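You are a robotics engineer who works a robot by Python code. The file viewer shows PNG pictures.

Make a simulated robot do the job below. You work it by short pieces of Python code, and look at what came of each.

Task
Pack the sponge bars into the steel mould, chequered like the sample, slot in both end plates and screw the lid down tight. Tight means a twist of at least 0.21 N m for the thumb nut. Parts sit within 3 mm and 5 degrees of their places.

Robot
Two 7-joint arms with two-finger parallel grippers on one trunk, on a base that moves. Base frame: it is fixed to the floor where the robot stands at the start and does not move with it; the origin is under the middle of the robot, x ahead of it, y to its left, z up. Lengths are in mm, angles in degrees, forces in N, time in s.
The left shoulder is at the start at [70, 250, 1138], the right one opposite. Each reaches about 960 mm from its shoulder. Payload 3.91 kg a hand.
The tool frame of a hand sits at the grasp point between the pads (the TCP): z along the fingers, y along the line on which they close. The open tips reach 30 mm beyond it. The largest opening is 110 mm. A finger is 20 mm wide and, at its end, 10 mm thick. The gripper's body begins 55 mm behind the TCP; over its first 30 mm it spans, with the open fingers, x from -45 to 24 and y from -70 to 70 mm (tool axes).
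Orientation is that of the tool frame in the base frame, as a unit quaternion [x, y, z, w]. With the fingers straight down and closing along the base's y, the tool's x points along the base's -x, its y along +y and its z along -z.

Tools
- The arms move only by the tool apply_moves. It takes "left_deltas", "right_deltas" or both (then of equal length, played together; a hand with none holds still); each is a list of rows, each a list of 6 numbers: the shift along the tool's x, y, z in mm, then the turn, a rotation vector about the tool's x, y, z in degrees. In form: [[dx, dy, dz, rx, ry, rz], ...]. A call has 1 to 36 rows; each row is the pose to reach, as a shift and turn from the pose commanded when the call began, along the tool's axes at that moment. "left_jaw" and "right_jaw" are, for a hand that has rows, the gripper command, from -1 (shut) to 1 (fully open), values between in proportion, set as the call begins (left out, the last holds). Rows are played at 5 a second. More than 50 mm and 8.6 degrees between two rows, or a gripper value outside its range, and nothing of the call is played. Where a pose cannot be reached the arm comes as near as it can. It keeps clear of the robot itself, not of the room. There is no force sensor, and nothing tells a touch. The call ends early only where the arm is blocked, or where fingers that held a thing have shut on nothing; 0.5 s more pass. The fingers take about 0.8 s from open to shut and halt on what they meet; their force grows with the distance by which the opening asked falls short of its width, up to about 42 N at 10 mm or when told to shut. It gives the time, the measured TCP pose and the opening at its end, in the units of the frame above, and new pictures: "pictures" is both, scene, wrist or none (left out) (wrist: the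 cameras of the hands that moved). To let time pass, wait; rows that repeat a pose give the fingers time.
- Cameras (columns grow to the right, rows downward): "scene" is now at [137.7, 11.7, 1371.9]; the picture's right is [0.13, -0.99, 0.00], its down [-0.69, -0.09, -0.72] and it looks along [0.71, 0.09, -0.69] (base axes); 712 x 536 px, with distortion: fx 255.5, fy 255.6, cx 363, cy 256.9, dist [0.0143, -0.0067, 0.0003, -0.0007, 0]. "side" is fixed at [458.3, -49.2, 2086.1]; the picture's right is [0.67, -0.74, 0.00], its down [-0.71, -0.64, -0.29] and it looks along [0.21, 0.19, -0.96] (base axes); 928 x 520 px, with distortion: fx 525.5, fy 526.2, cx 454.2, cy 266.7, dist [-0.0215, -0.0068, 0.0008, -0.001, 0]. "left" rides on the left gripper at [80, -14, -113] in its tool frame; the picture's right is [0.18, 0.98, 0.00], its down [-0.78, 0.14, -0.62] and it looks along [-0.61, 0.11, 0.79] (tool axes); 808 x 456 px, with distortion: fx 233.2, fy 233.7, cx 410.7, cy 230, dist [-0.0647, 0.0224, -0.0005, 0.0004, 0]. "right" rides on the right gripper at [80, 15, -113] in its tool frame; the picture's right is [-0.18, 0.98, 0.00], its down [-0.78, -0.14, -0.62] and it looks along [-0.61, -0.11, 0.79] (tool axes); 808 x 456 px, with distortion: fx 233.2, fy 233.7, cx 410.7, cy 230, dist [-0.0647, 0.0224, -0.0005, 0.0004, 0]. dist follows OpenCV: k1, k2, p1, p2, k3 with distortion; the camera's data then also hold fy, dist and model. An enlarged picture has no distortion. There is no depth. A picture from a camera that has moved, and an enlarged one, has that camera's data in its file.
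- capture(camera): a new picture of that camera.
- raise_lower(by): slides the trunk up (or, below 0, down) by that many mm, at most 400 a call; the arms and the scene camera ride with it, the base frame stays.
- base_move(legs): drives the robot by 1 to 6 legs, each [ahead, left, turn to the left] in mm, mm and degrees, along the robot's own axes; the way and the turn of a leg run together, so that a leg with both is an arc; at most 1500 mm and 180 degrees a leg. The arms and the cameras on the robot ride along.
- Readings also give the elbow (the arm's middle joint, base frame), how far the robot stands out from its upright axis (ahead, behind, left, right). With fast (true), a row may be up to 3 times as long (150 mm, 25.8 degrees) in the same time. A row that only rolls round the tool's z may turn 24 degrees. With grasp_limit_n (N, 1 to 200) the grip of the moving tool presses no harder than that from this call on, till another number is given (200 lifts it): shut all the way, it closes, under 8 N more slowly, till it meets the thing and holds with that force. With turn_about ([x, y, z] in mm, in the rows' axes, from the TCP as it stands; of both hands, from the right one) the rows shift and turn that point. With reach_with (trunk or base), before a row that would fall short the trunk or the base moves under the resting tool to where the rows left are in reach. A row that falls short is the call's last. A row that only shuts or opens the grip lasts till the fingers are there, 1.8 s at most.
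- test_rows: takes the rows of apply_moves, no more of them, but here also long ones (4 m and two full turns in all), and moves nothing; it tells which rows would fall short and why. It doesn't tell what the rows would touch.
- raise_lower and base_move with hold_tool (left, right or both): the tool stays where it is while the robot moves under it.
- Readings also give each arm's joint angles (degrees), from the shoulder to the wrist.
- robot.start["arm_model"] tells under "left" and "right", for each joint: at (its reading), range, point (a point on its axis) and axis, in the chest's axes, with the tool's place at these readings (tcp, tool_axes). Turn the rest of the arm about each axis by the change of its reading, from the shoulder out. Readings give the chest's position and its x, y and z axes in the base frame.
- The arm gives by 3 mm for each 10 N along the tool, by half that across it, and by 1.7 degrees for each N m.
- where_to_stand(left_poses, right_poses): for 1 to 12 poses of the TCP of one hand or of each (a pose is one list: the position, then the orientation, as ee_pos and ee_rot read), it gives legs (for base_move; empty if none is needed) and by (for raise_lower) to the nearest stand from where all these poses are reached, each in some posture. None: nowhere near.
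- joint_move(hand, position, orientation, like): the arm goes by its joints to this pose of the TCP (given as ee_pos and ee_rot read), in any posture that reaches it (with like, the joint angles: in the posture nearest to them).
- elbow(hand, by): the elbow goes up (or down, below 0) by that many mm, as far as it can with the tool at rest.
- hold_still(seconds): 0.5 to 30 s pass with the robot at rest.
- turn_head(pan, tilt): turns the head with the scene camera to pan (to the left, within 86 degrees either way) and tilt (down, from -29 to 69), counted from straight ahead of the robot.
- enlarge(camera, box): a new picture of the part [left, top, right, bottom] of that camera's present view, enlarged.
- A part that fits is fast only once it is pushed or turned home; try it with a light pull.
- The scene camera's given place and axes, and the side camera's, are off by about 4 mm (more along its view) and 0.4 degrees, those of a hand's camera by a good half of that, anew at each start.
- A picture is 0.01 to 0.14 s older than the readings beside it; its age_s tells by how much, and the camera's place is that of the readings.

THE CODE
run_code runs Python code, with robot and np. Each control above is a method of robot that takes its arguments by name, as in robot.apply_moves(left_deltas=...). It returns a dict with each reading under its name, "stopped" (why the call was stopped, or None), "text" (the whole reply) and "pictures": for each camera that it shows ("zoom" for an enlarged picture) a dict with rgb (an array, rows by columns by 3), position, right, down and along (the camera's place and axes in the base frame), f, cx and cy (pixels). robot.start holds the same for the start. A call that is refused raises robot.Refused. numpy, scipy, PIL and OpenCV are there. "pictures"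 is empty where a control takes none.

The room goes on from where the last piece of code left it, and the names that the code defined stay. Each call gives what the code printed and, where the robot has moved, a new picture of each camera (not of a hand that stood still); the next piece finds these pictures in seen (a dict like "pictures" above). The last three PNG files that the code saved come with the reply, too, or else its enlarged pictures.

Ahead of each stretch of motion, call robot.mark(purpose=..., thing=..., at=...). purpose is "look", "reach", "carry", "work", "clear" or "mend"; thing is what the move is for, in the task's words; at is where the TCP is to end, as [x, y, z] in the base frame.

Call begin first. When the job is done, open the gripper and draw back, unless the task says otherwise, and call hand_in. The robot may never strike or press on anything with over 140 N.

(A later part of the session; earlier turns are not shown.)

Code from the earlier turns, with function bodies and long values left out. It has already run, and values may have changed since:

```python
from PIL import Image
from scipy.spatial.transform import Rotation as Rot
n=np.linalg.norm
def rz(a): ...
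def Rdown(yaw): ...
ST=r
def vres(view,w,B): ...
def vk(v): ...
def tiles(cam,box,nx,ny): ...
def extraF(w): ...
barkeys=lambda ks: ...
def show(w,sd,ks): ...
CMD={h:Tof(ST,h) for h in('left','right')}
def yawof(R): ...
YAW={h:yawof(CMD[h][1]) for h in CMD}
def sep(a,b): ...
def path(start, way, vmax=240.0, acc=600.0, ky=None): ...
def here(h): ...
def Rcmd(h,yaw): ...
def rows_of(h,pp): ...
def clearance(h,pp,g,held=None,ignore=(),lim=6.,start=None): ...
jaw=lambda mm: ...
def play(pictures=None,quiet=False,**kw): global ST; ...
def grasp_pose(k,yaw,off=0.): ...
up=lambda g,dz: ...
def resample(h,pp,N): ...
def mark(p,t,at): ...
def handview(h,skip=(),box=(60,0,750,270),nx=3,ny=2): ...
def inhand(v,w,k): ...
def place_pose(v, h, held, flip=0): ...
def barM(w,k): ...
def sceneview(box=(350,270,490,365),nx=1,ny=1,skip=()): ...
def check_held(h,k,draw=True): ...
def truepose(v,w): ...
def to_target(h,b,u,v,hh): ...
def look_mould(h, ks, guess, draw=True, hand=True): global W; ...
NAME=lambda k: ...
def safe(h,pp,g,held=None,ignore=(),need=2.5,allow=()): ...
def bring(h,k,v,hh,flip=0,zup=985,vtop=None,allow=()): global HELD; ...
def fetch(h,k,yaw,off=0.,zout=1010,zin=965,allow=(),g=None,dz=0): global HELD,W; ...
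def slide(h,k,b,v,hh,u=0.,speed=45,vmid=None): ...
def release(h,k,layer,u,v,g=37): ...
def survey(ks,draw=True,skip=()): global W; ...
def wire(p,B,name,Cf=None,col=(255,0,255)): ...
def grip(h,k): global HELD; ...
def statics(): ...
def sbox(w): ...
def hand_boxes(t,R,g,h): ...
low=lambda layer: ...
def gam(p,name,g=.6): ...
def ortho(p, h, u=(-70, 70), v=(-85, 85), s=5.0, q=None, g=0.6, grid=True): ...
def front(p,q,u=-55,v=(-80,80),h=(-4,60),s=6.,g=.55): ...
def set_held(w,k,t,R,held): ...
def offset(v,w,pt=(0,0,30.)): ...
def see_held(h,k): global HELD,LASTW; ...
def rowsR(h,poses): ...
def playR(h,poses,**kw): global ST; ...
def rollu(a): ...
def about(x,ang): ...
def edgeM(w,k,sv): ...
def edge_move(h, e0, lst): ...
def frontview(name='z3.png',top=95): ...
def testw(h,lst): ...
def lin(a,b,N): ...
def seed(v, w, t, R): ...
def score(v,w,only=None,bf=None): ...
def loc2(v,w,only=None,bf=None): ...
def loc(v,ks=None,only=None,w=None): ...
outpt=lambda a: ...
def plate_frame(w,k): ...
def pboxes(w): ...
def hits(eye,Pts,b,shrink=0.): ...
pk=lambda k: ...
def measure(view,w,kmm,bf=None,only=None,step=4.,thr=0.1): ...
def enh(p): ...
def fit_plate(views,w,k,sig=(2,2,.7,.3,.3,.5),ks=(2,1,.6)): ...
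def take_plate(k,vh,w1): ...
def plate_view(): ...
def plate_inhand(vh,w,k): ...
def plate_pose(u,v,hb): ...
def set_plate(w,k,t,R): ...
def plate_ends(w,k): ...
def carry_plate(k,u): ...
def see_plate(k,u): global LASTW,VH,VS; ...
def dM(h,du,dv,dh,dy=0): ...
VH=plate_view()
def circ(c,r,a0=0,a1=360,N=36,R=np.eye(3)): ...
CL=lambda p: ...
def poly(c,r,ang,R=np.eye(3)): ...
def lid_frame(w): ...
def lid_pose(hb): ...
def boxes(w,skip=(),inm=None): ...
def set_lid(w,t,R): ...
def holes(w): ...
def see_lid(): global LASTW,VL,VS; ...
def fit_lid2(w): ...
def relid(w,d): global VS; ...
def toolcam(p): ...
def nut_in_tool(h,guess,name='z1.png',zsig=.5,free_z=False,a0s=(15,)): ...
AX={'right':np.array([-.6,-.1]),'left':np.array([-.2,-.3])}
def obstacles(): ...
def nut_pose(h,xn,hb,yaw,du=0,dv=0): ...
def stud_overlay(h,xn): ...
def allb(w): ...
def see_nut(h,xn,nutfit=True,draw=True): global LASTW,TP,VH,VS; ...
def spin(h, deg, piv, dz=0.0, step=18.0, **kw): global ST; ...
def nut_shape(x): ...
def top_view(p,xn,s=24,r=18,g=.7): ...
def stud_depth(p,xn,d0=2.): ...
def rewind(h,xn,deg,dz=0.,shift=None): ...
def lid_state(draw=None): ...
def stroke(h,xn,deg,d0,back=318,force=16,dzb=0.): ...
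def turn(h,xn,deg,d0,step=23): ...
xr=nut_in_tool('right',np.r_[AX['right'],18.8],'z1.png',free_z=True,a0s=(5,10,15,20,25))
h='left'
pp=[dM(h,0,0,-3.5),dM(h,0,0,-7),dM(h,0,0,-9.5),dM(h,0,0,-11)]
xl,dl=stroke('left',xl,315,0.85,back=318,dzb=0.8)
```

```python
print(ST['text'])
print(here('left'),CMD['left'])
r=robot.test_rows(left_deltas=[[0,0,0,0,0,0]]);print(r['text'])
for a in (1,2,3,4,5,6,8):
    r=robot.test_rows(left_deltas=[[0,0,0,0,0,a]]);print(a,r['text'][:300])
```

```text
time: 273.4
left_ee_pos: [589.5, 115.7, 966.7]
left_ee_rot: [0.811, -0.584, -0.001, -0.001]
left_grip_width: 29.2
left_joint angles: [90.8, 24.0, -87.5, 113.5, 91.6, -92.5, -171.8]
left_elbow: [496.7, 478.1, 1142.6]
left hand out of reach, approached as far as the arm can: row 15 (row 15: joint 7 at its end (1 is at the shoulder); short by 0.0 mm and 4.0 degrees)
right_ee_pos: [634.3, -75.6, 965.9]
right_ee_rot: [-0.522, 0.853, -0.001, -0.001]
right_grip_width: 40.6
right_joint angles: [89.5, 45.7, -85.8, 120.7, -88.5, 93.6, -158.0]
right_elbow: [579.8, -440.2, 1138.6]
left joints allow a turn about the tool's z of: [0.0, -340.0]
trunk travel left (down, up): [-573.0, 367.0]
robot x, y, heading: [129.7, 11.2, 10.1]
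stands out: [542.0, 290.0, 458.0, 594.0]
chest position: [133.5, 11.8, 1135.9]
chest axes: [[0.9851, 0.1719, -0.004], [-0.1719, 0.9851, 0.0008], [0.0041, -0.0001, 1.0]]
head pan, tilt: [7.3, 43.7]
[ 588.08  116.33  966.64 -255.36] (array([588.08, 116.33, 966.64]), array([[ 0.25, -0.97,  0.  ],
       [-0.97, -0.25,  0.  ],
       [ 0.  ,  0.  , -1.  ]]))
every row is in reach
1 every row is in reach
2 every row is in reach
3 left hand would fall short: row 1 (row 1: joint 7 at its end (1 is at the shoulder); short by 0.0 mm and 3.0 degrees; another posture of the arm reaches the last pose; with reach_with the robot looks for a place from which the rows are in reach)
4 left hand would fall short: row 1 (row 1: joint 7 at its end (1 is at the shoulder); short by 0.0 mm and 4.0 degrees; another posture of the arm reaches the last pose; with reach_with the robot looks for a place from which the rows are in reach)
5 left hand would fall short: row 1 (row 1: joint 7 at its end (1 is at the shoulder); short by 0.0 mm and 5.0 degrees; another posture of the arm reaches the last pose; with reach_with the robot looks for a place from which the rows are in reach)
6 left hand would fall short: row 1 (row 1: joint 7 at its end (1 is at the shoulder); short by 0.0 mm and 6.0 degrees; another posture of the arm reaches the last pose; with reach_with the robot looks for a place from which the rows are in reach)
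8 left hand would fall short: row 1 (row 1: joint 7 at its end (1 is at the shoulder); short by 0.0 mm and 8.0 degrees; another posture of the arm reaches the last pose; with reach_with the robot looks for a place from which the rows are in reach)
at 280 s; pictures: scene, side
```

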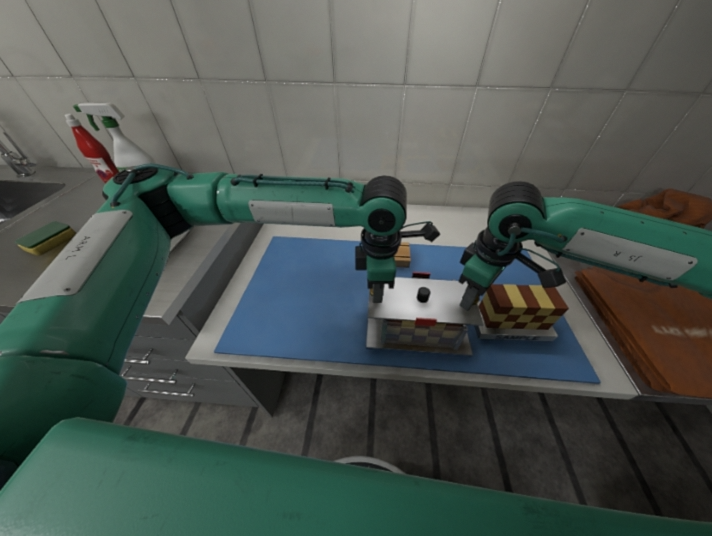

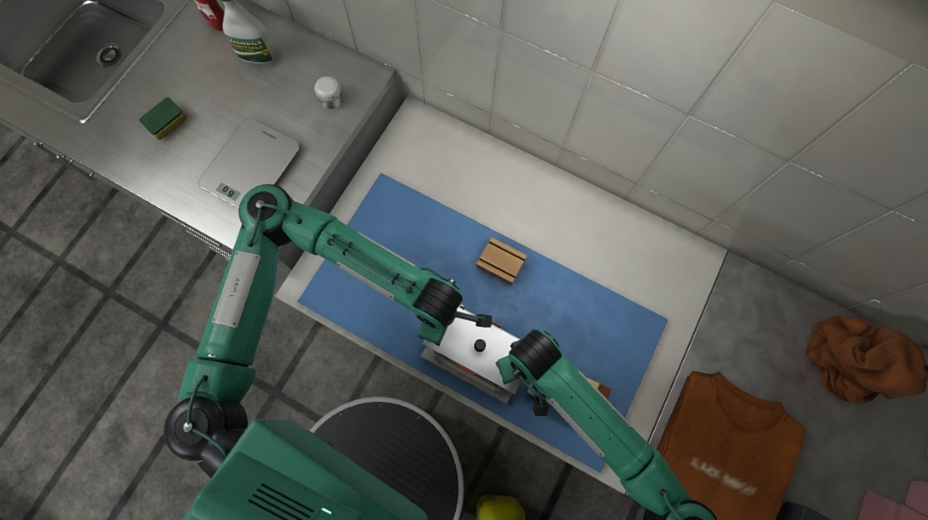

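```python
YAW['left']+=4.0;CMD['left']=(CMD['left'][0],CMD['left'][1]@rz(-4.0))
print(np.degrees(Rot.from_matrix(CMD['left'][1]@Rcmd('left',YAW['left']).T).as_rotvec()))
def stroke(h,xn,deg,d0,back=318,force=16,dzb=0.):
    rewind(h,xn,back,dz=dzb,shift=(CMD[h][1]@np.r_[xn[:2]-AX[h],0])[:2] if n(xn[:2]-AX[h])>.7 else None)
    xn=nut_in_tool(h,np.r_[AX[h],xn[2]+dzb],'z1.png',free_z=True,a0s=(5,10,15,20,25))
    assert n(xn[:2]-AX[h])<2 and 16<xn[2]<21.5
    play(**{h:[here(h)],h+'_jaw':-1},grasp_limit_n=force)
    xn=nut_in_tool(h,xn[:3],'z1.png',free_z=True,a0s=(xn[3],))
    room=ST[h+" joints allow a turn about the tool's z of"][0];print('room',room)
    return turn(h,xn,min(deg,room-3),d0)
xl,dl=stroke('left',xl,315,-.3,back=333,dzb=0.3)
```

```text
[ 0.  0. -0.]
left t 285.1 rows 18 at [589.1 117.1 966.5] err [ 1.3   0.11 -0.44] rot [-0.31  0.19 -0.04] grip 40.4 q [ 95.  24. -92. 114.  95. -88. 157.] elb [496.7, 477.8, 1167.6] chest [133.8, 12.5, 1133.6]
left nut top in tool [ 0.42 -0.22 17.8  14.93 15.    4.35] 0.23 104
left t 286.0 rows 1 at [588.9 117.  966.1] err [ 1.1   0.01 -0.84] rot [ 0.02  0.16 -0.12] grip 28.4 q [ 95.  24. -92. 114.  94. -88. 158.] elb [496.3, 476.2, 1167.8] chest [133.8, 12.7, 1133.7]
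left nut top in tool [ 0.29 -0.23 17.63 15.11 15.    4.36] 0.23 104
room 330.0
left t 289.7 yaw -236.6 err [ 1.58  0.63 -1.44] rot [ 0.11  0.2  -0.3 ] grip 28.3 q [  91.   24.  -88.  114.   91.  -92. -157.]
loc 64 [('left', 89, 0.44)]
true-cmd at tips [ 1.58  0.65 -1.62] rot [ 0.25  0.1  -0.  ]
left nut top in tool [ 0.24 -0.24 17.72 15.39 15.    4.32] 0.19 100
hand cam: nut underside [-0.18 98.98 89.23] stud [ 0.1 98.6] yaw 123.43
nut [ 0.4  -0.03 17.72 15.73] 0.41 stud tip below nut top [-0.26  3.1  -0.28] 0.01 37
at 294 s; pictures: scene, left, side, z1.png, z2.png
```

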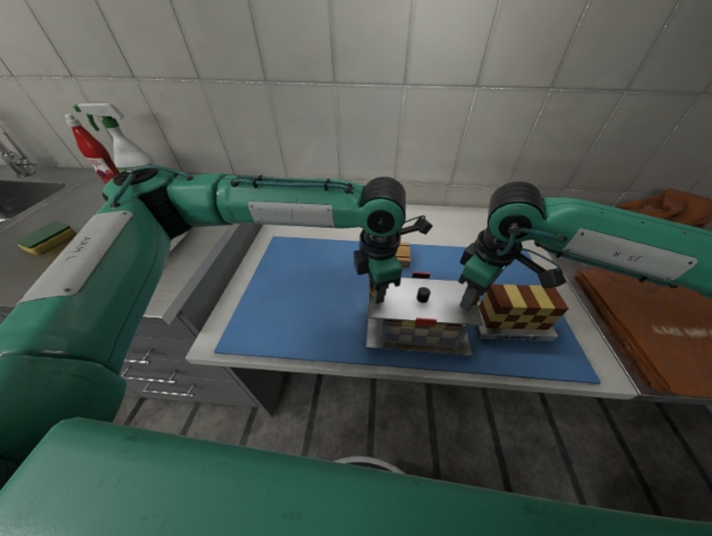

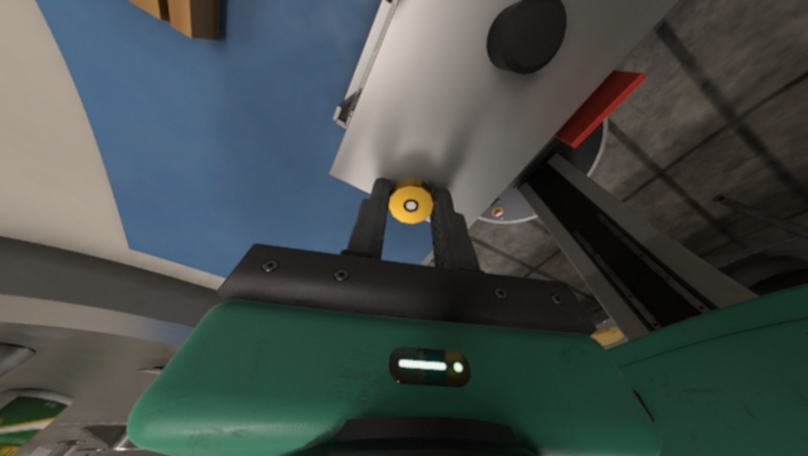

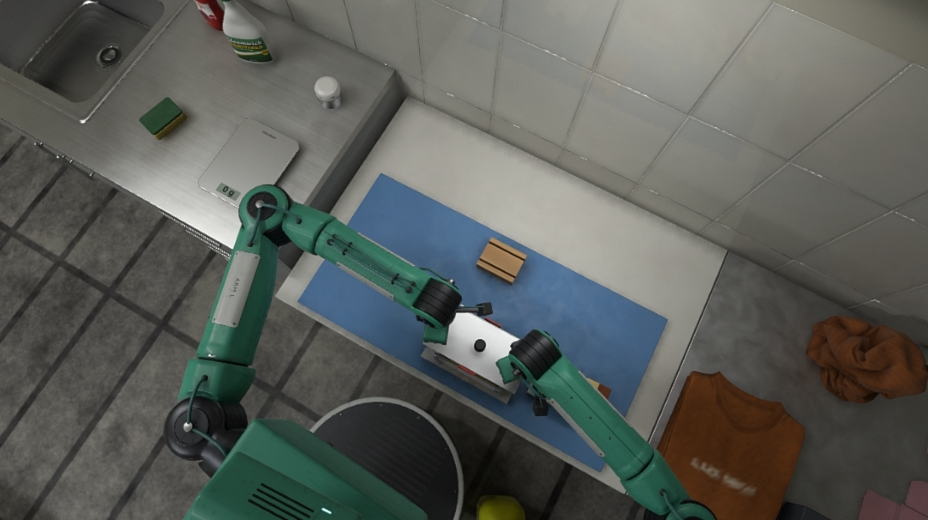

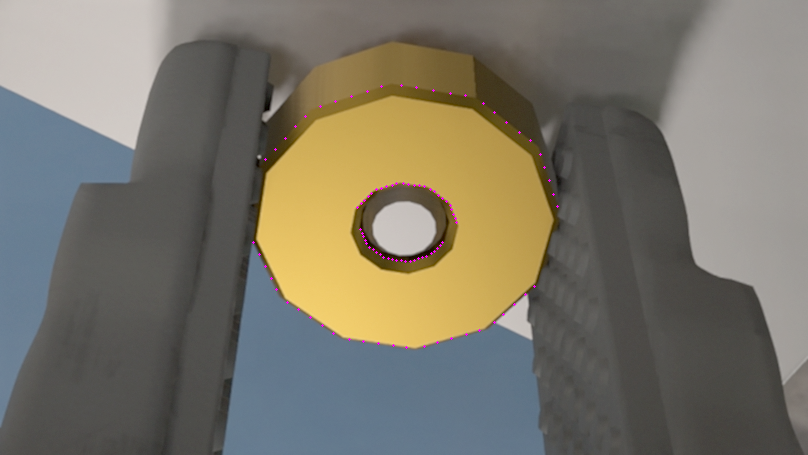

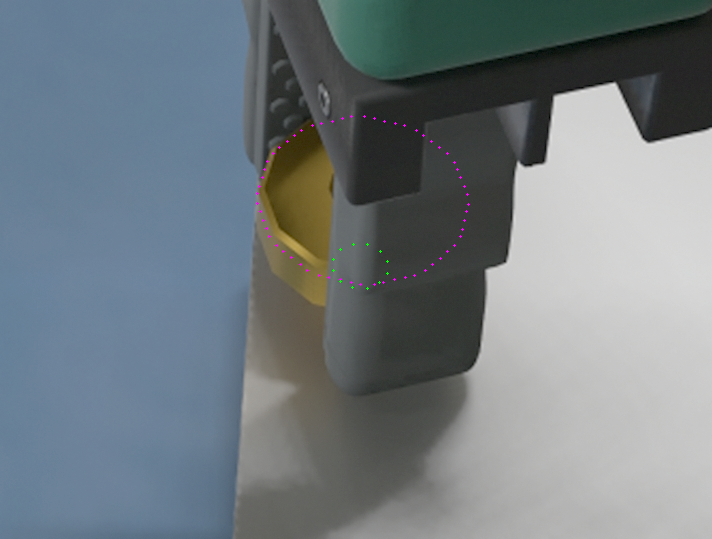

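```python
xr=nut_in_tool('right',xr[:3],'z1.png',free_z=True,a0s=(5,10,15,20,25))
def prof(N):
    v=np.ones(N);v[0]=v[-1]=.5;return np.cumsum(v)/v.sum()
def campos(h,x):
    return np.array(x[:3])+Rdown(x[3])@np.array([80,-14 if h=='left' else 15,-113])
def bodypts(h,x):
    P=[[a,b,-70] for a in(-45,24) for b in(-70,0,70)]+[[80,-14 if h=='left' else 15,-113]]
    return np.array(x[:3])+np.array(P)@Rdown(x[3]).T
def handgap(pl,pr):
    return [round(float(np.min(np.linalg.norm(bodypts('left',a)[:,None,:2]-bodypts('right',b)[None,:,:2],axis=2)))) for a,b in zip(pl,pr)]
back=320-((xl[3]+320-15)%30)
aL=here('left');bL=aL+[0,0,.8,back];aR=here('right');bR=aR+[0,0,-225/288,-225]
pl=[aL+(bL-aL)*s for s in np.r_[0,0,prof(14)]];pr=[aR+(bR-aR)*s for s in np.r_[[0]*5,prof(11)]]
print(back,handgap(pl,pr))
assert n(xr[:2]-AX['right'])<1.2 and abs(xr[3]-15)<3 and min(handgap(pl,pr))>35
mark("work","thumb nut",bR)
play(left=pl,right=pr,left_jaw=jaw(40),right_jaw=-1,grasp_limit_n=16)
print([l for l in ST['text'].split('\n') if 'reach' in l or 'allow' in l])
nb,xr=see_nut('right',xr,nutfit=(0,5,10,15,20,25));x_,dr=stud_depth(VH['pics'][3],xr,-1.25)
```

```text
right nut top in tool [-0.63  0.11 18.37 14.96 15.    4.37] 0.09 95
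299.60637051843884 [78, 78, 64, 46, 55, 43, 40, 59, 82, 68, 44, 41, 61, 57, 57, 62]
left t 300.9 rows 16 at [588.3 118.3 966.6] err [ 0.88  1.33 -0.04] rot [0.35 0.08 0.05] grip 40.6 q [ 94.  24. -91. 114.  93. -89. 143.] elb [495.3, 476.5, 1165.1] chest [134.8, 12.6, 1140.8]
right t 300.9 rows 16 at [634.4 -75.5 965.7] err [ 2.27 -0.76  0.61] rot [-0.23 -0.04 -0.2 ] grip 27.3 q [ 90.  46. -87. 121. -89.  93.  67.] elb [579.1, -441.6, 1141.3] chest [134.8, 12.6, 1140.8]
["left joints allow a turn about the tool's z of: [310.0, -30.0]", "right joints allow a turn about the tool's z of: [100.0, -230.0]"]
loc 232 [('right', 347, 0.45)]
true-cmd at tips [ 4.11  0.09 -0.14] rot [-0.09 -0.17 -0.18]
right nut top in tool [-1.42  0.08 18.96 20.14 15.    4.37] 0.21 88
hand cam: nut underside [  0.06 -99.08  88.7 ] stud [  0.1 -98.3] yaw -162.15
nut [-1.35  0.06 18.96 20.25] 0.13 stud tip below nut top [-1.19  3.1  -0.07] 0.17 33
at 305 s; pictures: scene, right, left, side, z1.png, z2.png
```

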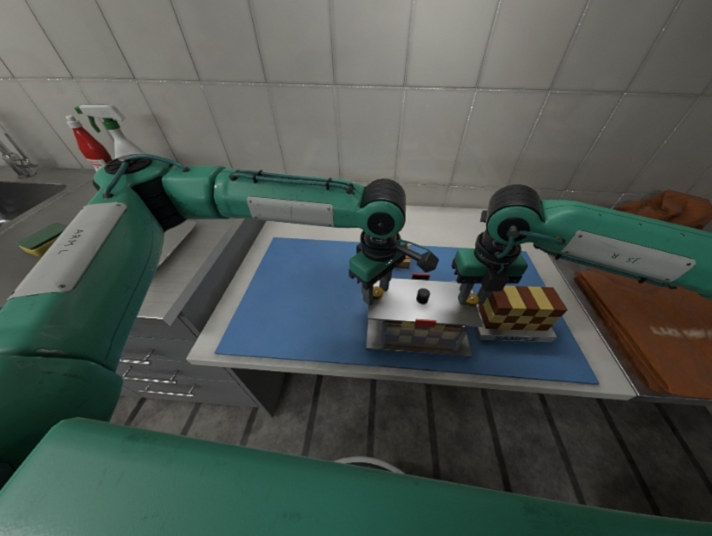

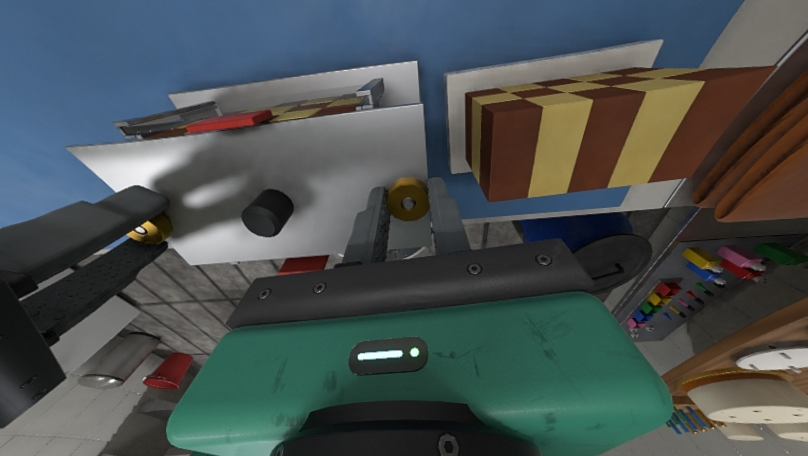

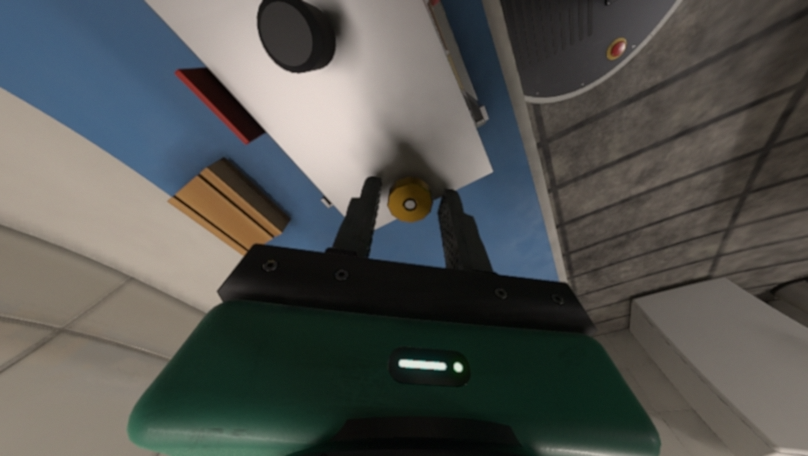

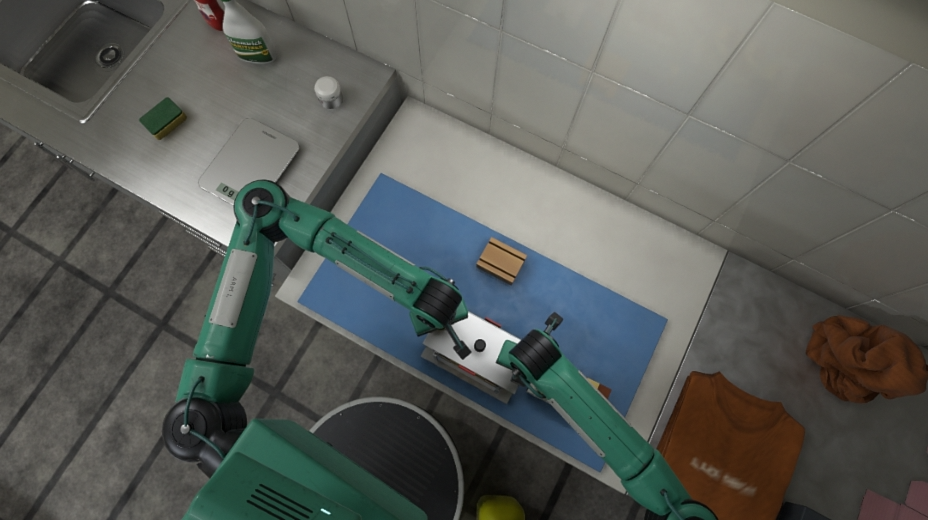

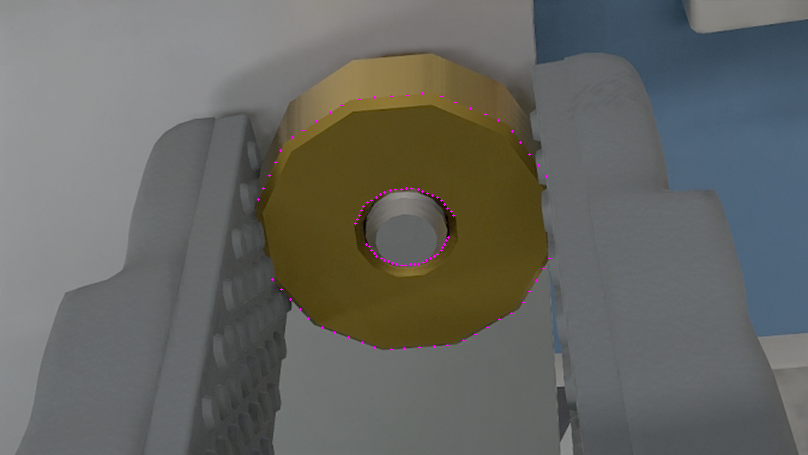

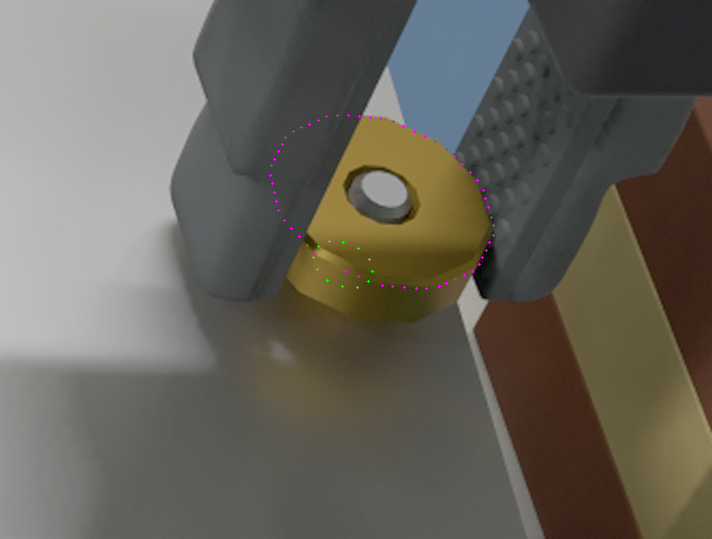

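```python
xl=nut_in_tool('left',np.r_[AX['left'],18.5],'z1.png',free_z=True,a0s=(5,10,15,20,25))
def arc(h,xn,deg,ss,dz=None):
    a=here(h);piv=np.r_[xn[:2]-AX[h],0];dz=deg/288 if dz is None else dz;R0=Rdown(a[3])
    return [np.r_[a[:3]+(R0-Rdown(a[3]-deg*s))@piv-[0,0,dz*s],a[3]-deg*s] for s in ss]
def meas(h,xn,d0,name):
    nb,xn=see_nut(h,xn,nutfit=(0,5,10,15,20,25),draw=False);Image.open('z1.png').save(name);x_,d=stud_depth(VH['pics'][3],xn,d0)
    print(h,'nut angle in room (mod 30)',round((yawof(TP[1])-xn[3])%30,1));return xn,d
pl=arc('left',xl,285,np.r_[[0]*5,prof(14)]);pr=arc('right',xr,95,np.r_[[0]*11,prof(8)])
print(handgap(pl,pr))
assert n(xl[:2]-AX['left'])<1.6 and abs(xl[3]-15)<3 and min(handgap(pl,pr))>30
mark("work","thumb nut",pl[-1])
play(left=pl,right=pr,left_jaw=-1,grasp_limit_n=16)
print([l for l in ST['text'].split('\n') if 'reach' in l or 'allow' in l])
xl,dl=meas('left',xl,-1.25,'zl.png');xr,dr=meas('right',xr,-1.5,'zr.png')
```

```text
left nut top in tool [ 0.25 -0.88 18.87 14.77 15.    4.35] 0.21 103
[62, 62, 62, 62, 62, 56, 55, 56, 43, 58, 64, 86, 65, 38, 44, 51, 78, 89, 96]
left t 312.6 rows 19 at [589.2 116.7 964.6] err [ 2.2   0.52 -1.06] rot [ 0.04  0.11 -0.23] grip 29.0 q [  91.   24.  -88.  114.   91.  -92. -142.] elb [494.6, 476.4, 1145.0] chest [134.1, 11.0, 1135.9]
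right t 312.6 rows 19 at [634.2 -75.8 965.4] err [2.44 0.12 0.64] rot [-0.09  0.07  0.04] grip 27.5 q [ 91.  46. -88. 121. -88.  92. 162.] elb [576.1, -446.4, 1141.9] chest [134.1, 11.0, 1135.9]
["left joints allow a turn about the tool's z of: [20.0, -310.0]", "right joints allow a turn about the tool's z of: [10.0, -330.0]"]
loc 80 [('left', 123, 0.62)]
true-cmd at tips [ 2.03  1.18 -0.77] rot [ 0.12 -0.01  0.05]
left nut top in tool [ 0.11 -0.24 19.13 14.86 15.    4.29] 0.23 96
hand cam: nut underside [-0.25 98.9  88.47] stud [ 0.1 98.6] yaw 138.09
nut [ 0.24 -0.1  19.13 15.36] 0.23 stud tip below nut top [-1.16  3.1  -0.22] 0.07 37
left nut angle in room (mod 30) 3.2
loc 76 [('right', 131, 0.73)]
true-cmd at tips [ 3.28 -0.3   0.97] rot [-0.02  0.26  0.07]
right nut top in tool [-1.28  0.09 18.75 20.94 15.    4.38] 0.16 89
hand cam: nut underside [ -0.17 -98.84  89.71] stud [  0.1 -98.3] yaw 103.1
nut [-1.22  0.08 18.75 20.68] 0.07 stud tip below nut top [-1.58  3.1  -0.01] 0.21 35
right nut angle in room (mod 30) 22.2
at 318 s; pictures: scene, right, left, side, zl.png, z1.png, zr.png
```

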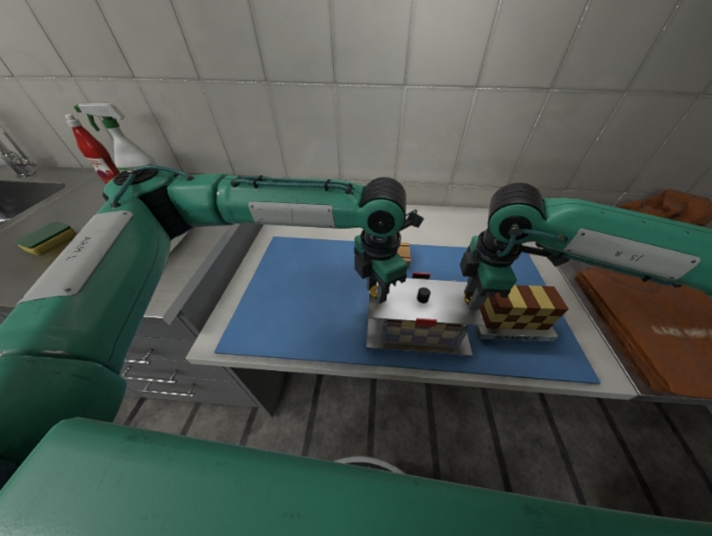

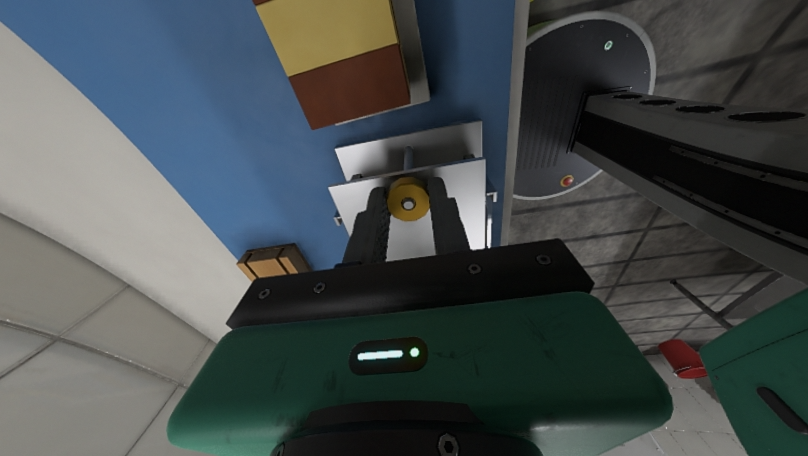

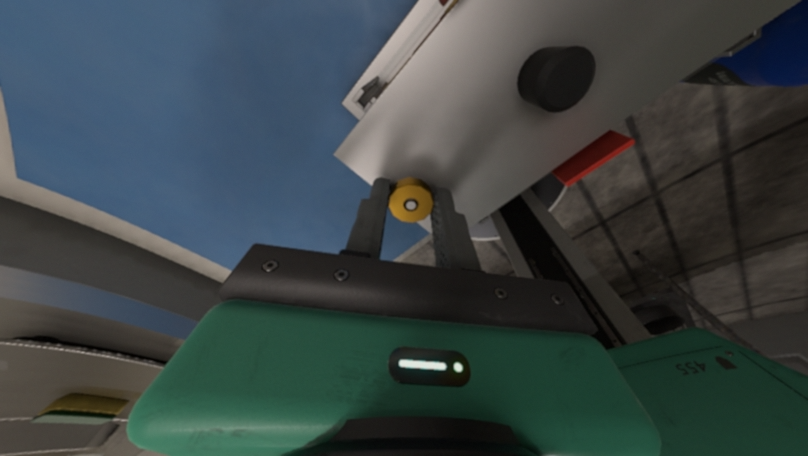

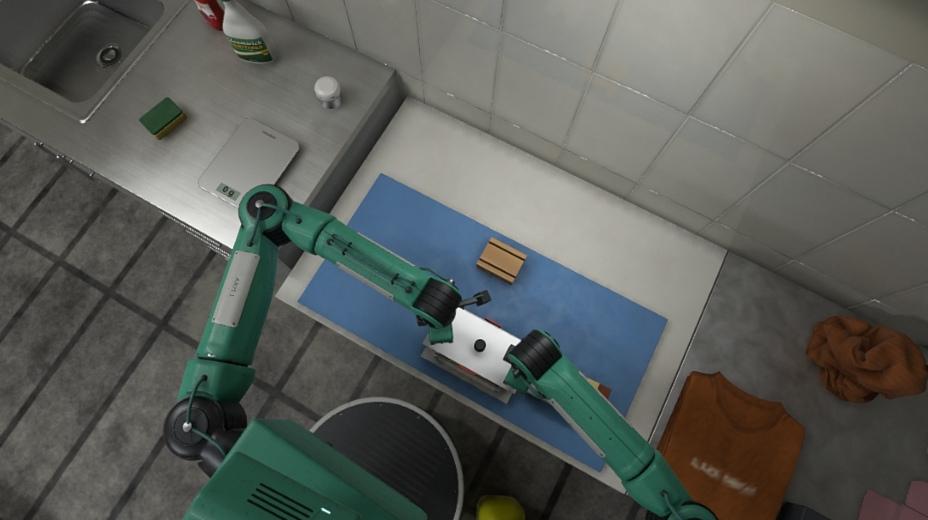

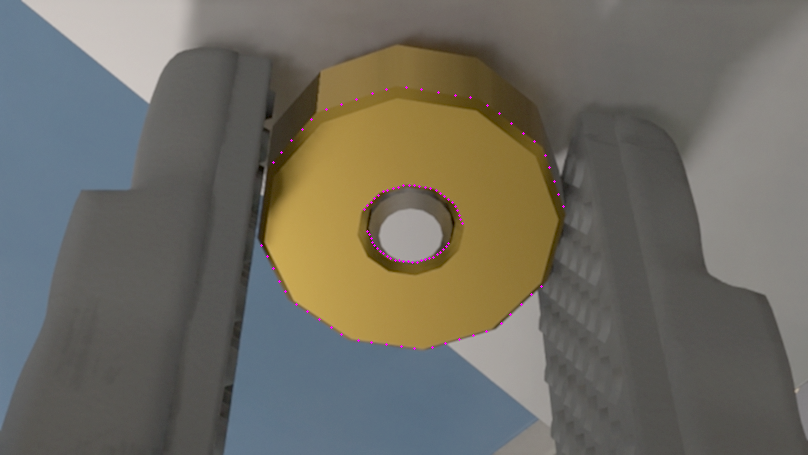

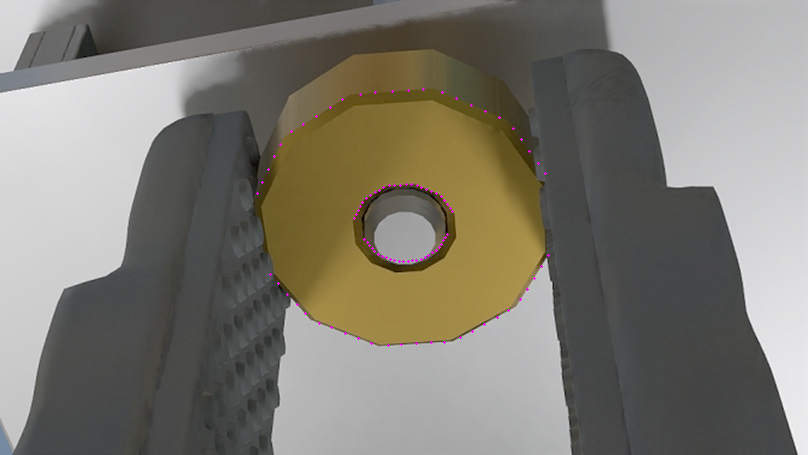

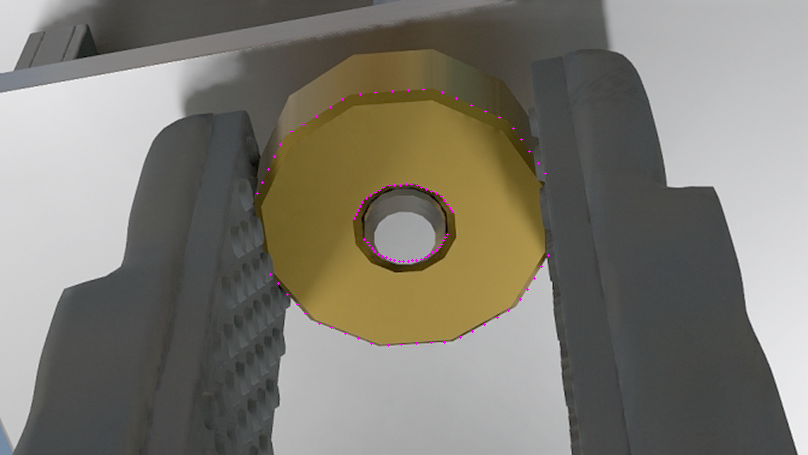

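```python
im=lid_state();(im if isinstance(im,Image.Image) else Image.fromarray(im)).save('z2.png')
def rewind2(xl,xr,dzl=0,dzr=0,maxb=340):
    P={}
    for h_,xn,dz in(('left',xl,dzl),('right',xr,dzr)):
        j7=ST[h_+'_joint angles'][6];deg=min(maxb,166-j7 if h_=='left' else j7+166);deg-=(xn[3]+deg-15)%30
        a=here(h_);b_=a+[0,0,dz,deg]
        if n(xn[:2]-AX[h_])>.7: b_[:2]+=(CMD[h_][1]@np.r_[xn[:2]-AX[h_],0])[:2]
        P[h_]=(a,b_)
    N=int(np.ceil(max(b_[3]-a[3] for a,b_ in P.values())/23.5))+1
    pl,pr=[[P[k][0]+(P[k][1]-P[k][0])*s for s in np.r_[0,0,prof(N)]] for k in('left','right')]
    print([round(P[k][1][3]-P[k][0][3],1) for k in P],handgap(pl,pr));assert min(handgap(pl,pr))>30
    mark("reach","thumb nut",pr[-1]);play(left=pl,right=pr,left_jaw=jaw(40),right_jaw=jaw(40))
    out=[nut_in_tool(h_,np.r_[AX[h_],18.5],nm,free_z=True,a0s=(5,10,15,20,25)) for h_,nm in(('left','zl.png'),('right','zr.png'))]
    return out
xl,xr=rewind2(xl,xr)
```

```text
lid h, tilt 85.95 -0.09 [('scene', 41, 1.1)]
[np.float64(300.1), np.float64(324.1)] [96, 96, 89, 60, 49, 42, 42, 85, 84, 77, 43, 60, 52, 53, 44, 46, 42]
left t 325.3 rows 17 at [587.3 118.  966.9] err [0.3  1.82 1.24] rot [-0.23  0.11 -0.11] grip 40.1 q [ 93.  24. -91. 114.  93. -89. 158.] elb [495.3, 479.2, 1160.6] chest [133.9, 11.4, 1139.9]
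right t 325.3 rows 17 at [633.5 -75.3 965. ] err [2.08 0.   0.24] rot [0.03 0.16 0.33] grip 40.5 q [  88.   46.  -85.  121.  -89.   94. -162.] elb [573.2, -443.9, 1132.4] chest [133.9, 11.4, 1139.9]
left nut top in tool [ 0.29 -1.42 18.95 14.83 15.    4.27] 0.25 97
right nut top in tool [-1.58 -0.48 18.9  15.55 15.    4.36] 0.17 90
at 325 s; pictures: scene, right, left, side, z2.png, zl.png, zr.png
```

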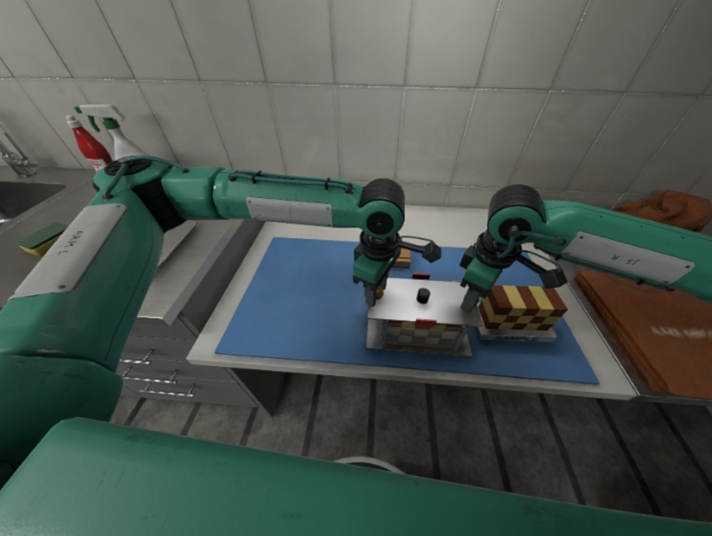

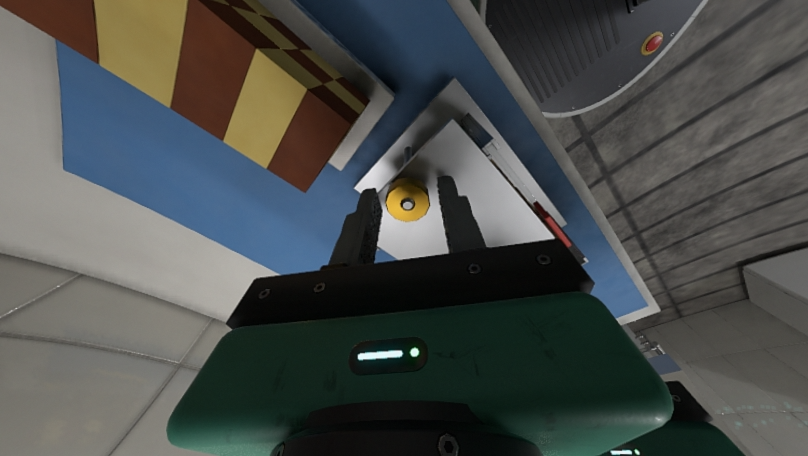

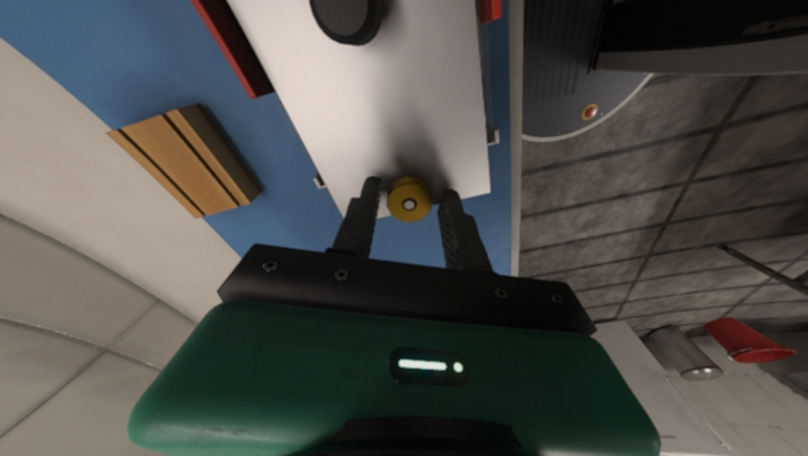

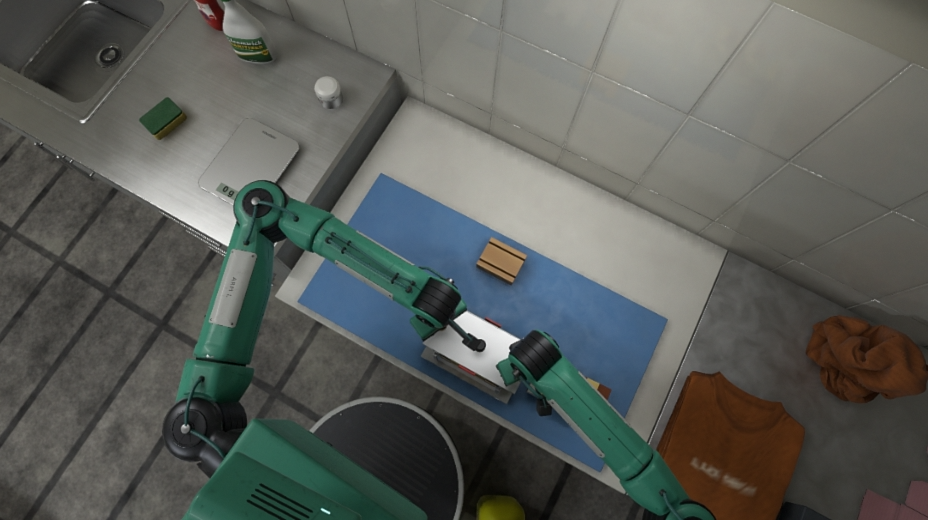

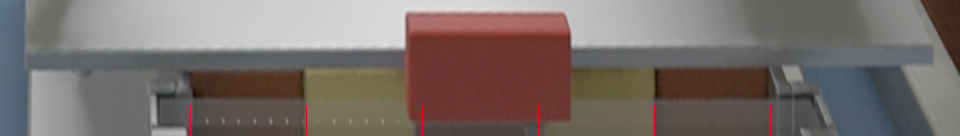

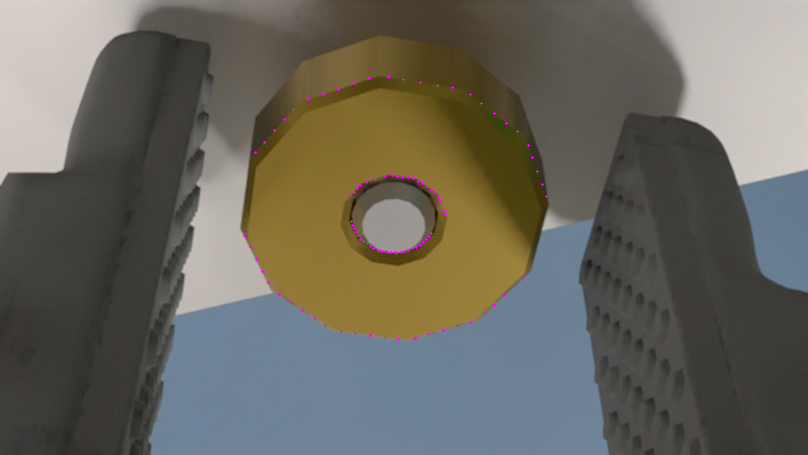

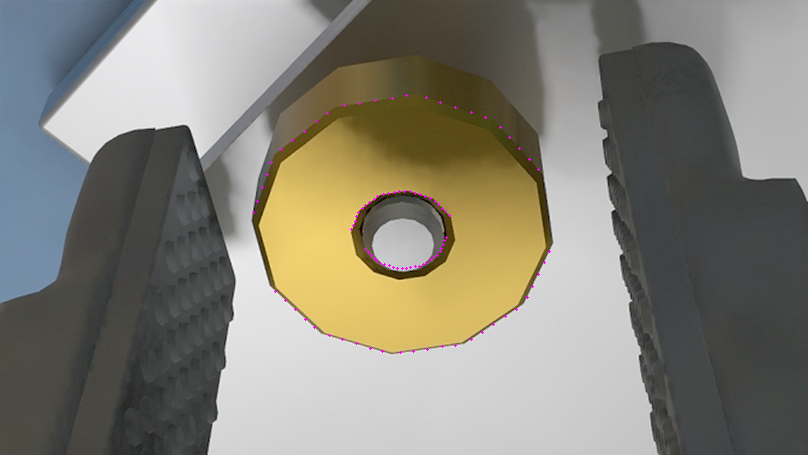

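```python
def both_turn(xl,xr,degl,degr,dl,dr,grip=None,step=22):
    N=int(np.ceil(max(degl,degr)/step))+1;ss=np.r_[[0]*(4 if grip else 0),prof(N)];P={}
    for h_,xn,deg in(('left',xl,degl),('right',xr,degr)):
        j7=ST[h_+'_joint angles'][6];assert deg<=(j7+169 if h_=='left' else 169-j7)
        x_=xn.copy();sh=np.zeros(4)
        if grip: sh[:3]=CMD[h_][1]@np.r_[xn[:2]-AX[h_],0]*.6;x_[:2]=AX[h_]
        P[h_]=[p+sh for p in arc(h_,x_,deg,ss)]
    print(handgap(P['left'],P['right']));assert min(handgap(P['left'],P['right']))>30
    mark("work","thumb nut",P['right' if degr>=degl else 'left'][-1])
    play(**P,**(dict(left_jaw=-1,right_jaw=-1,grasp_limit_n=grip) if grip else {}))
    print([l for l in ST['text'].split('\n') if 'reach' in l or 'allow' in l])
    xl,dl=meas('left',xl,dl-degl/288,'zl.png');xr,dr=meas('right',xr,dr-degr/288,'zr.png')
    im=lid_state();(im if isinstance(im,Image.Image) else Image.fromarray(im)).save('z1.png')
    return xl,xr,dl,dr
xl,xr,dl,dr=both_turn(xl,xr,285,165,dl,dr,grip=24)
```

```text
[41, 41, 41, 41, 45, 45, 48, 42, 45, 53, 79, 79, 61, 41, 43, 44, 68, 85]
left t 330.2 rows 18 at [589.2 117.4 963.2] err [ 1.6   1.64 -1.47] rot [0.25 0.06 0.22] grip 29.4 q [  90.   24.  -88.  114.   90.  -92. -127.] elb [499.5, 475.6, 1142.0] chest [133.4, 10.8, 1142.8]
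right t 330.2 rows 18 at [634.3 -75.  964.6] err [ 2.44 -0.15  0.41] rot [-0.06  0.25  0.37] grip 28.4 q [ 89.  46. -86. 121. -89.  93.   2.] elb [576.5, -441.8, 1137.7] chest [133.4, 10.8, 1142.8]
["left joints allow a turn about the tool's z of: [40.0, -300.0]", "right joints allow a turn about the tool's z of: [170.0, -170.0]"]
loc 90 [('left', 138, 0.51)]
true-cmd at tips [ 2.22  1.34 -0.77] rot [0.18 0.05 0.3 ]
left nut top in tool [-0.58 -0.28 18.73 14.48 15.    4.36] 0.22 85
hand cam: nut underside [-0.07 99.01 87.89] stud [ 0.1 98.6] yaw 153.48
nut [-0.41 -0.22 18.73 14.14] 0.14 stud tip below nut top [-1.94  3.1  -0.15] 0.2 33
left nut angle in room (mod 30) 19.0
loc 86 [('right', 113, 0.37)]
true-cmd at tips [ 3.03  2.31 -0.81] rot [-0.01  0.09  0.43]
right nut top in tool [-2.49 -0.01 18.64 27.4  15.    4.33] 0.18 78
hand cam: nut underside [ -0.27 -98.84  87.46] stud [  0.1 -98.3] yaw -97.49
nut [-2.37  0.   18.64 27.18] 0.14 stud tip below nut top [-2.18  3.1  -0.06] 0.34 29
right nut angle in room (mod 30) 25.1
lid h, tilt 85.9 -0.11 [('scene', 43, 0.78)]
at 330 s; pictures: scene, right, left, side, zl.png, zr.png, z1.png
```

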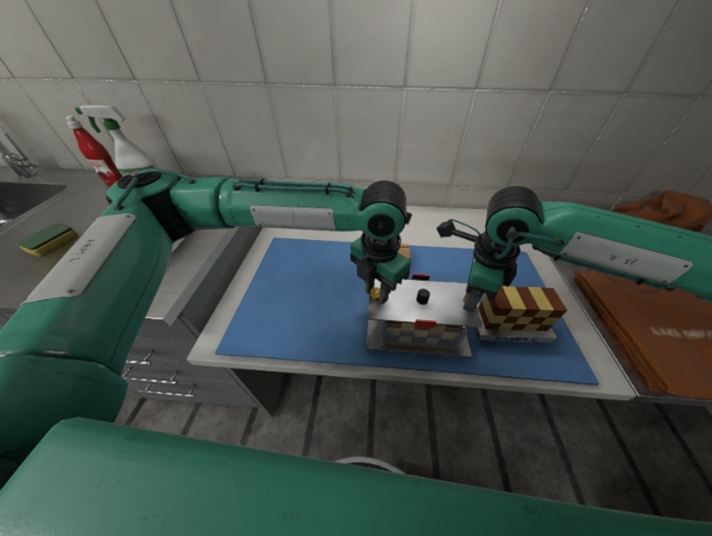

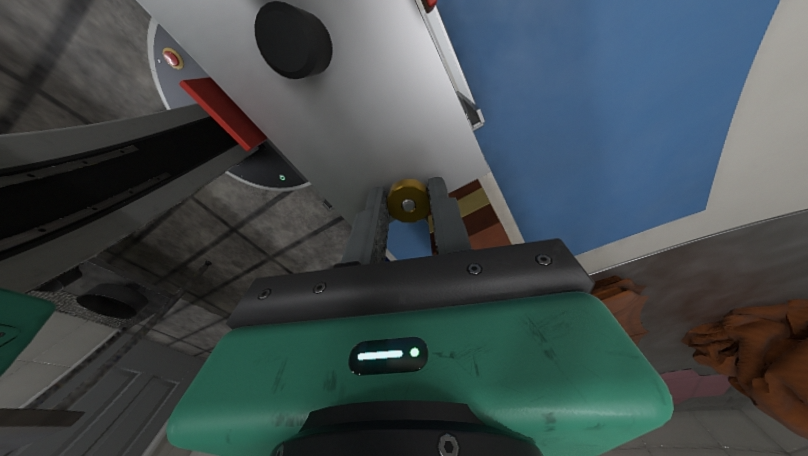

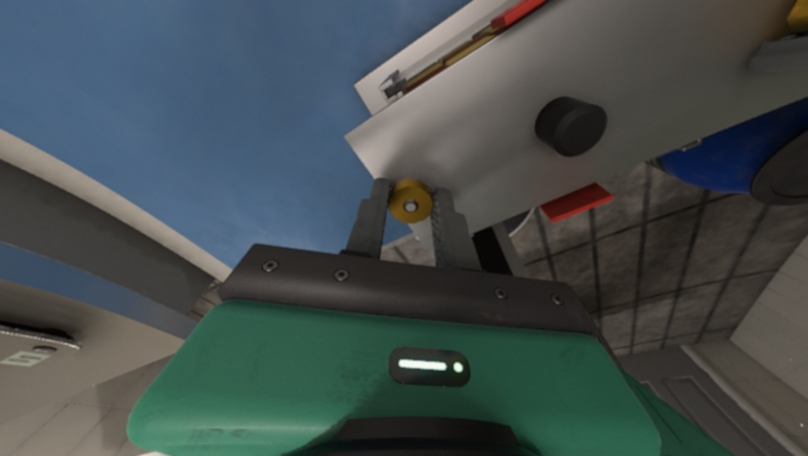

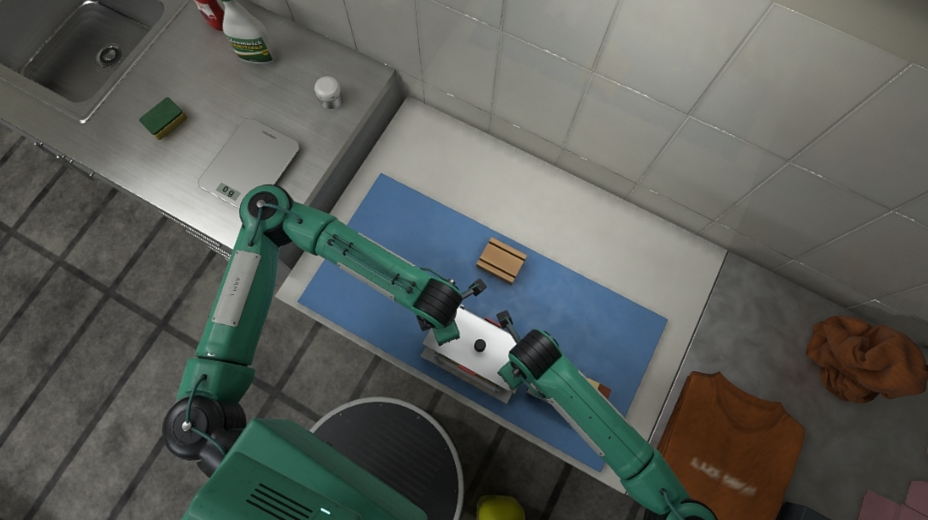

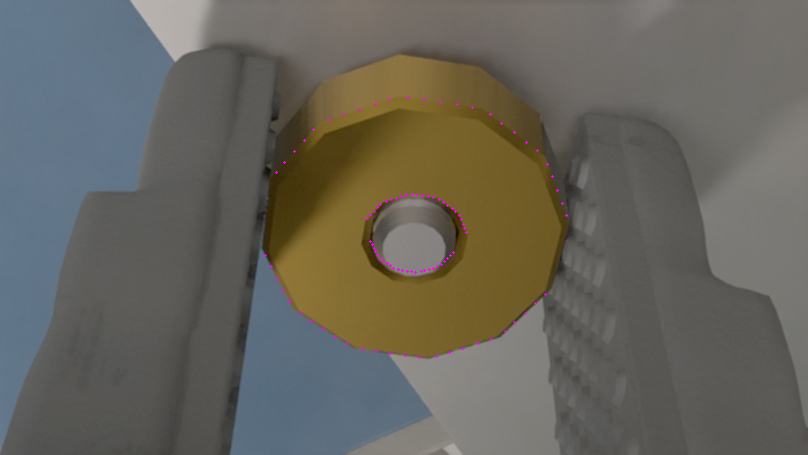

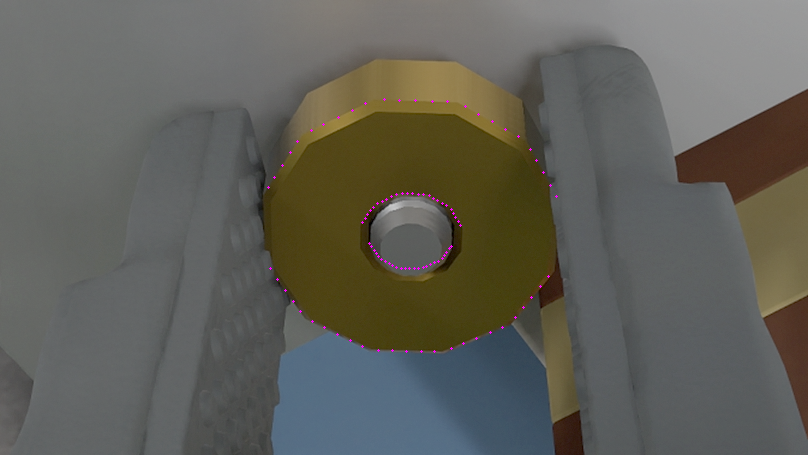

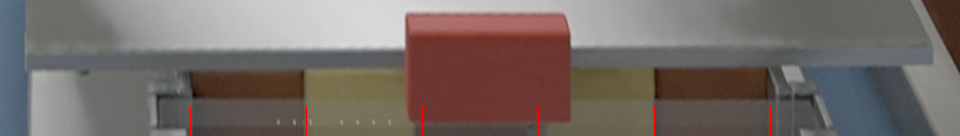

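```python
xl,xr,dl,dr=both_turn(xl,xr,20,20,dl,dr,step=7)
```

```text
[81, 76, 76, 77]
left t 331.5 rows 4 at [587.6 116.1 964.9] err [0.07 0.45 0.3 ] rot [ 0.21 -0.09  0.05] grip 27.5 q [  89.   24.  -87.  114.   90.  -93. -147.] elb [496.7, 476.7, 1138.1] chest [132.9, 11.6, 1142.0]
right t 331.5 rows 4 at [634.4 -76.2 962.8] err [ 1.9  -1.18 -1.32] rot [-0.18  0.29  0.33] grip 28.8 q [ 88.  46. -86. 120. -89.  93.  22.] elb [574.6, -440.4, 1134.9] chest [132.9, 11.6, 1142.0]
["left joints allow a turn about the tool's z of: [20.0, -320.0]", "right joints allow a turn about the tool's z of: [150.0, -190.0]"]
loc 76 [('left', 118, 0.64)]
true-cmd at tips [ 1.67  1.62 -0.64] rot [ 0.34 -0.19  0.18]
left nut top in tool [ 0.   -0.26 18.79 24.53 15.    4.3 ] 0.29 79
hand cam: nut underside [-0.12 98.87 87.89] stud [ 0.1 98.6] yaw 133.36
nut [ 0.14 -0.06 18.79 23.4 ] 0.29 stud tip below nut top [-1.99  3.1  -0.3 ] 0.02 37
left nut angle in room (mod 30) 18.8
loc 146 [('right', 187, 0.32)]
true-cmd at tips [ 2.88  1.71 -0.24] rot [-0.15  0.2   0.18]
right nut top in tool [-1.91 -0.05 18.45  0.75 15.    4.52] 0.53 48
hand cam: nut underside [ -0.37 -98.79  88.16] stud [  0.1 -98.3] yaw -117.74
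nut [-1.38  0.01 18.45  6.3 ] 0.18 stud tip below nut top [-2.35  3.1   0.05] 0.15 25
right nut angle in room (mod 30) 1.5
lid h, tilt 86.05 -0.14 [('scene', 44, 0.73)]
at 332 s; pictures: scene, right, left, side, zl.png, zr.png, z1.png
```

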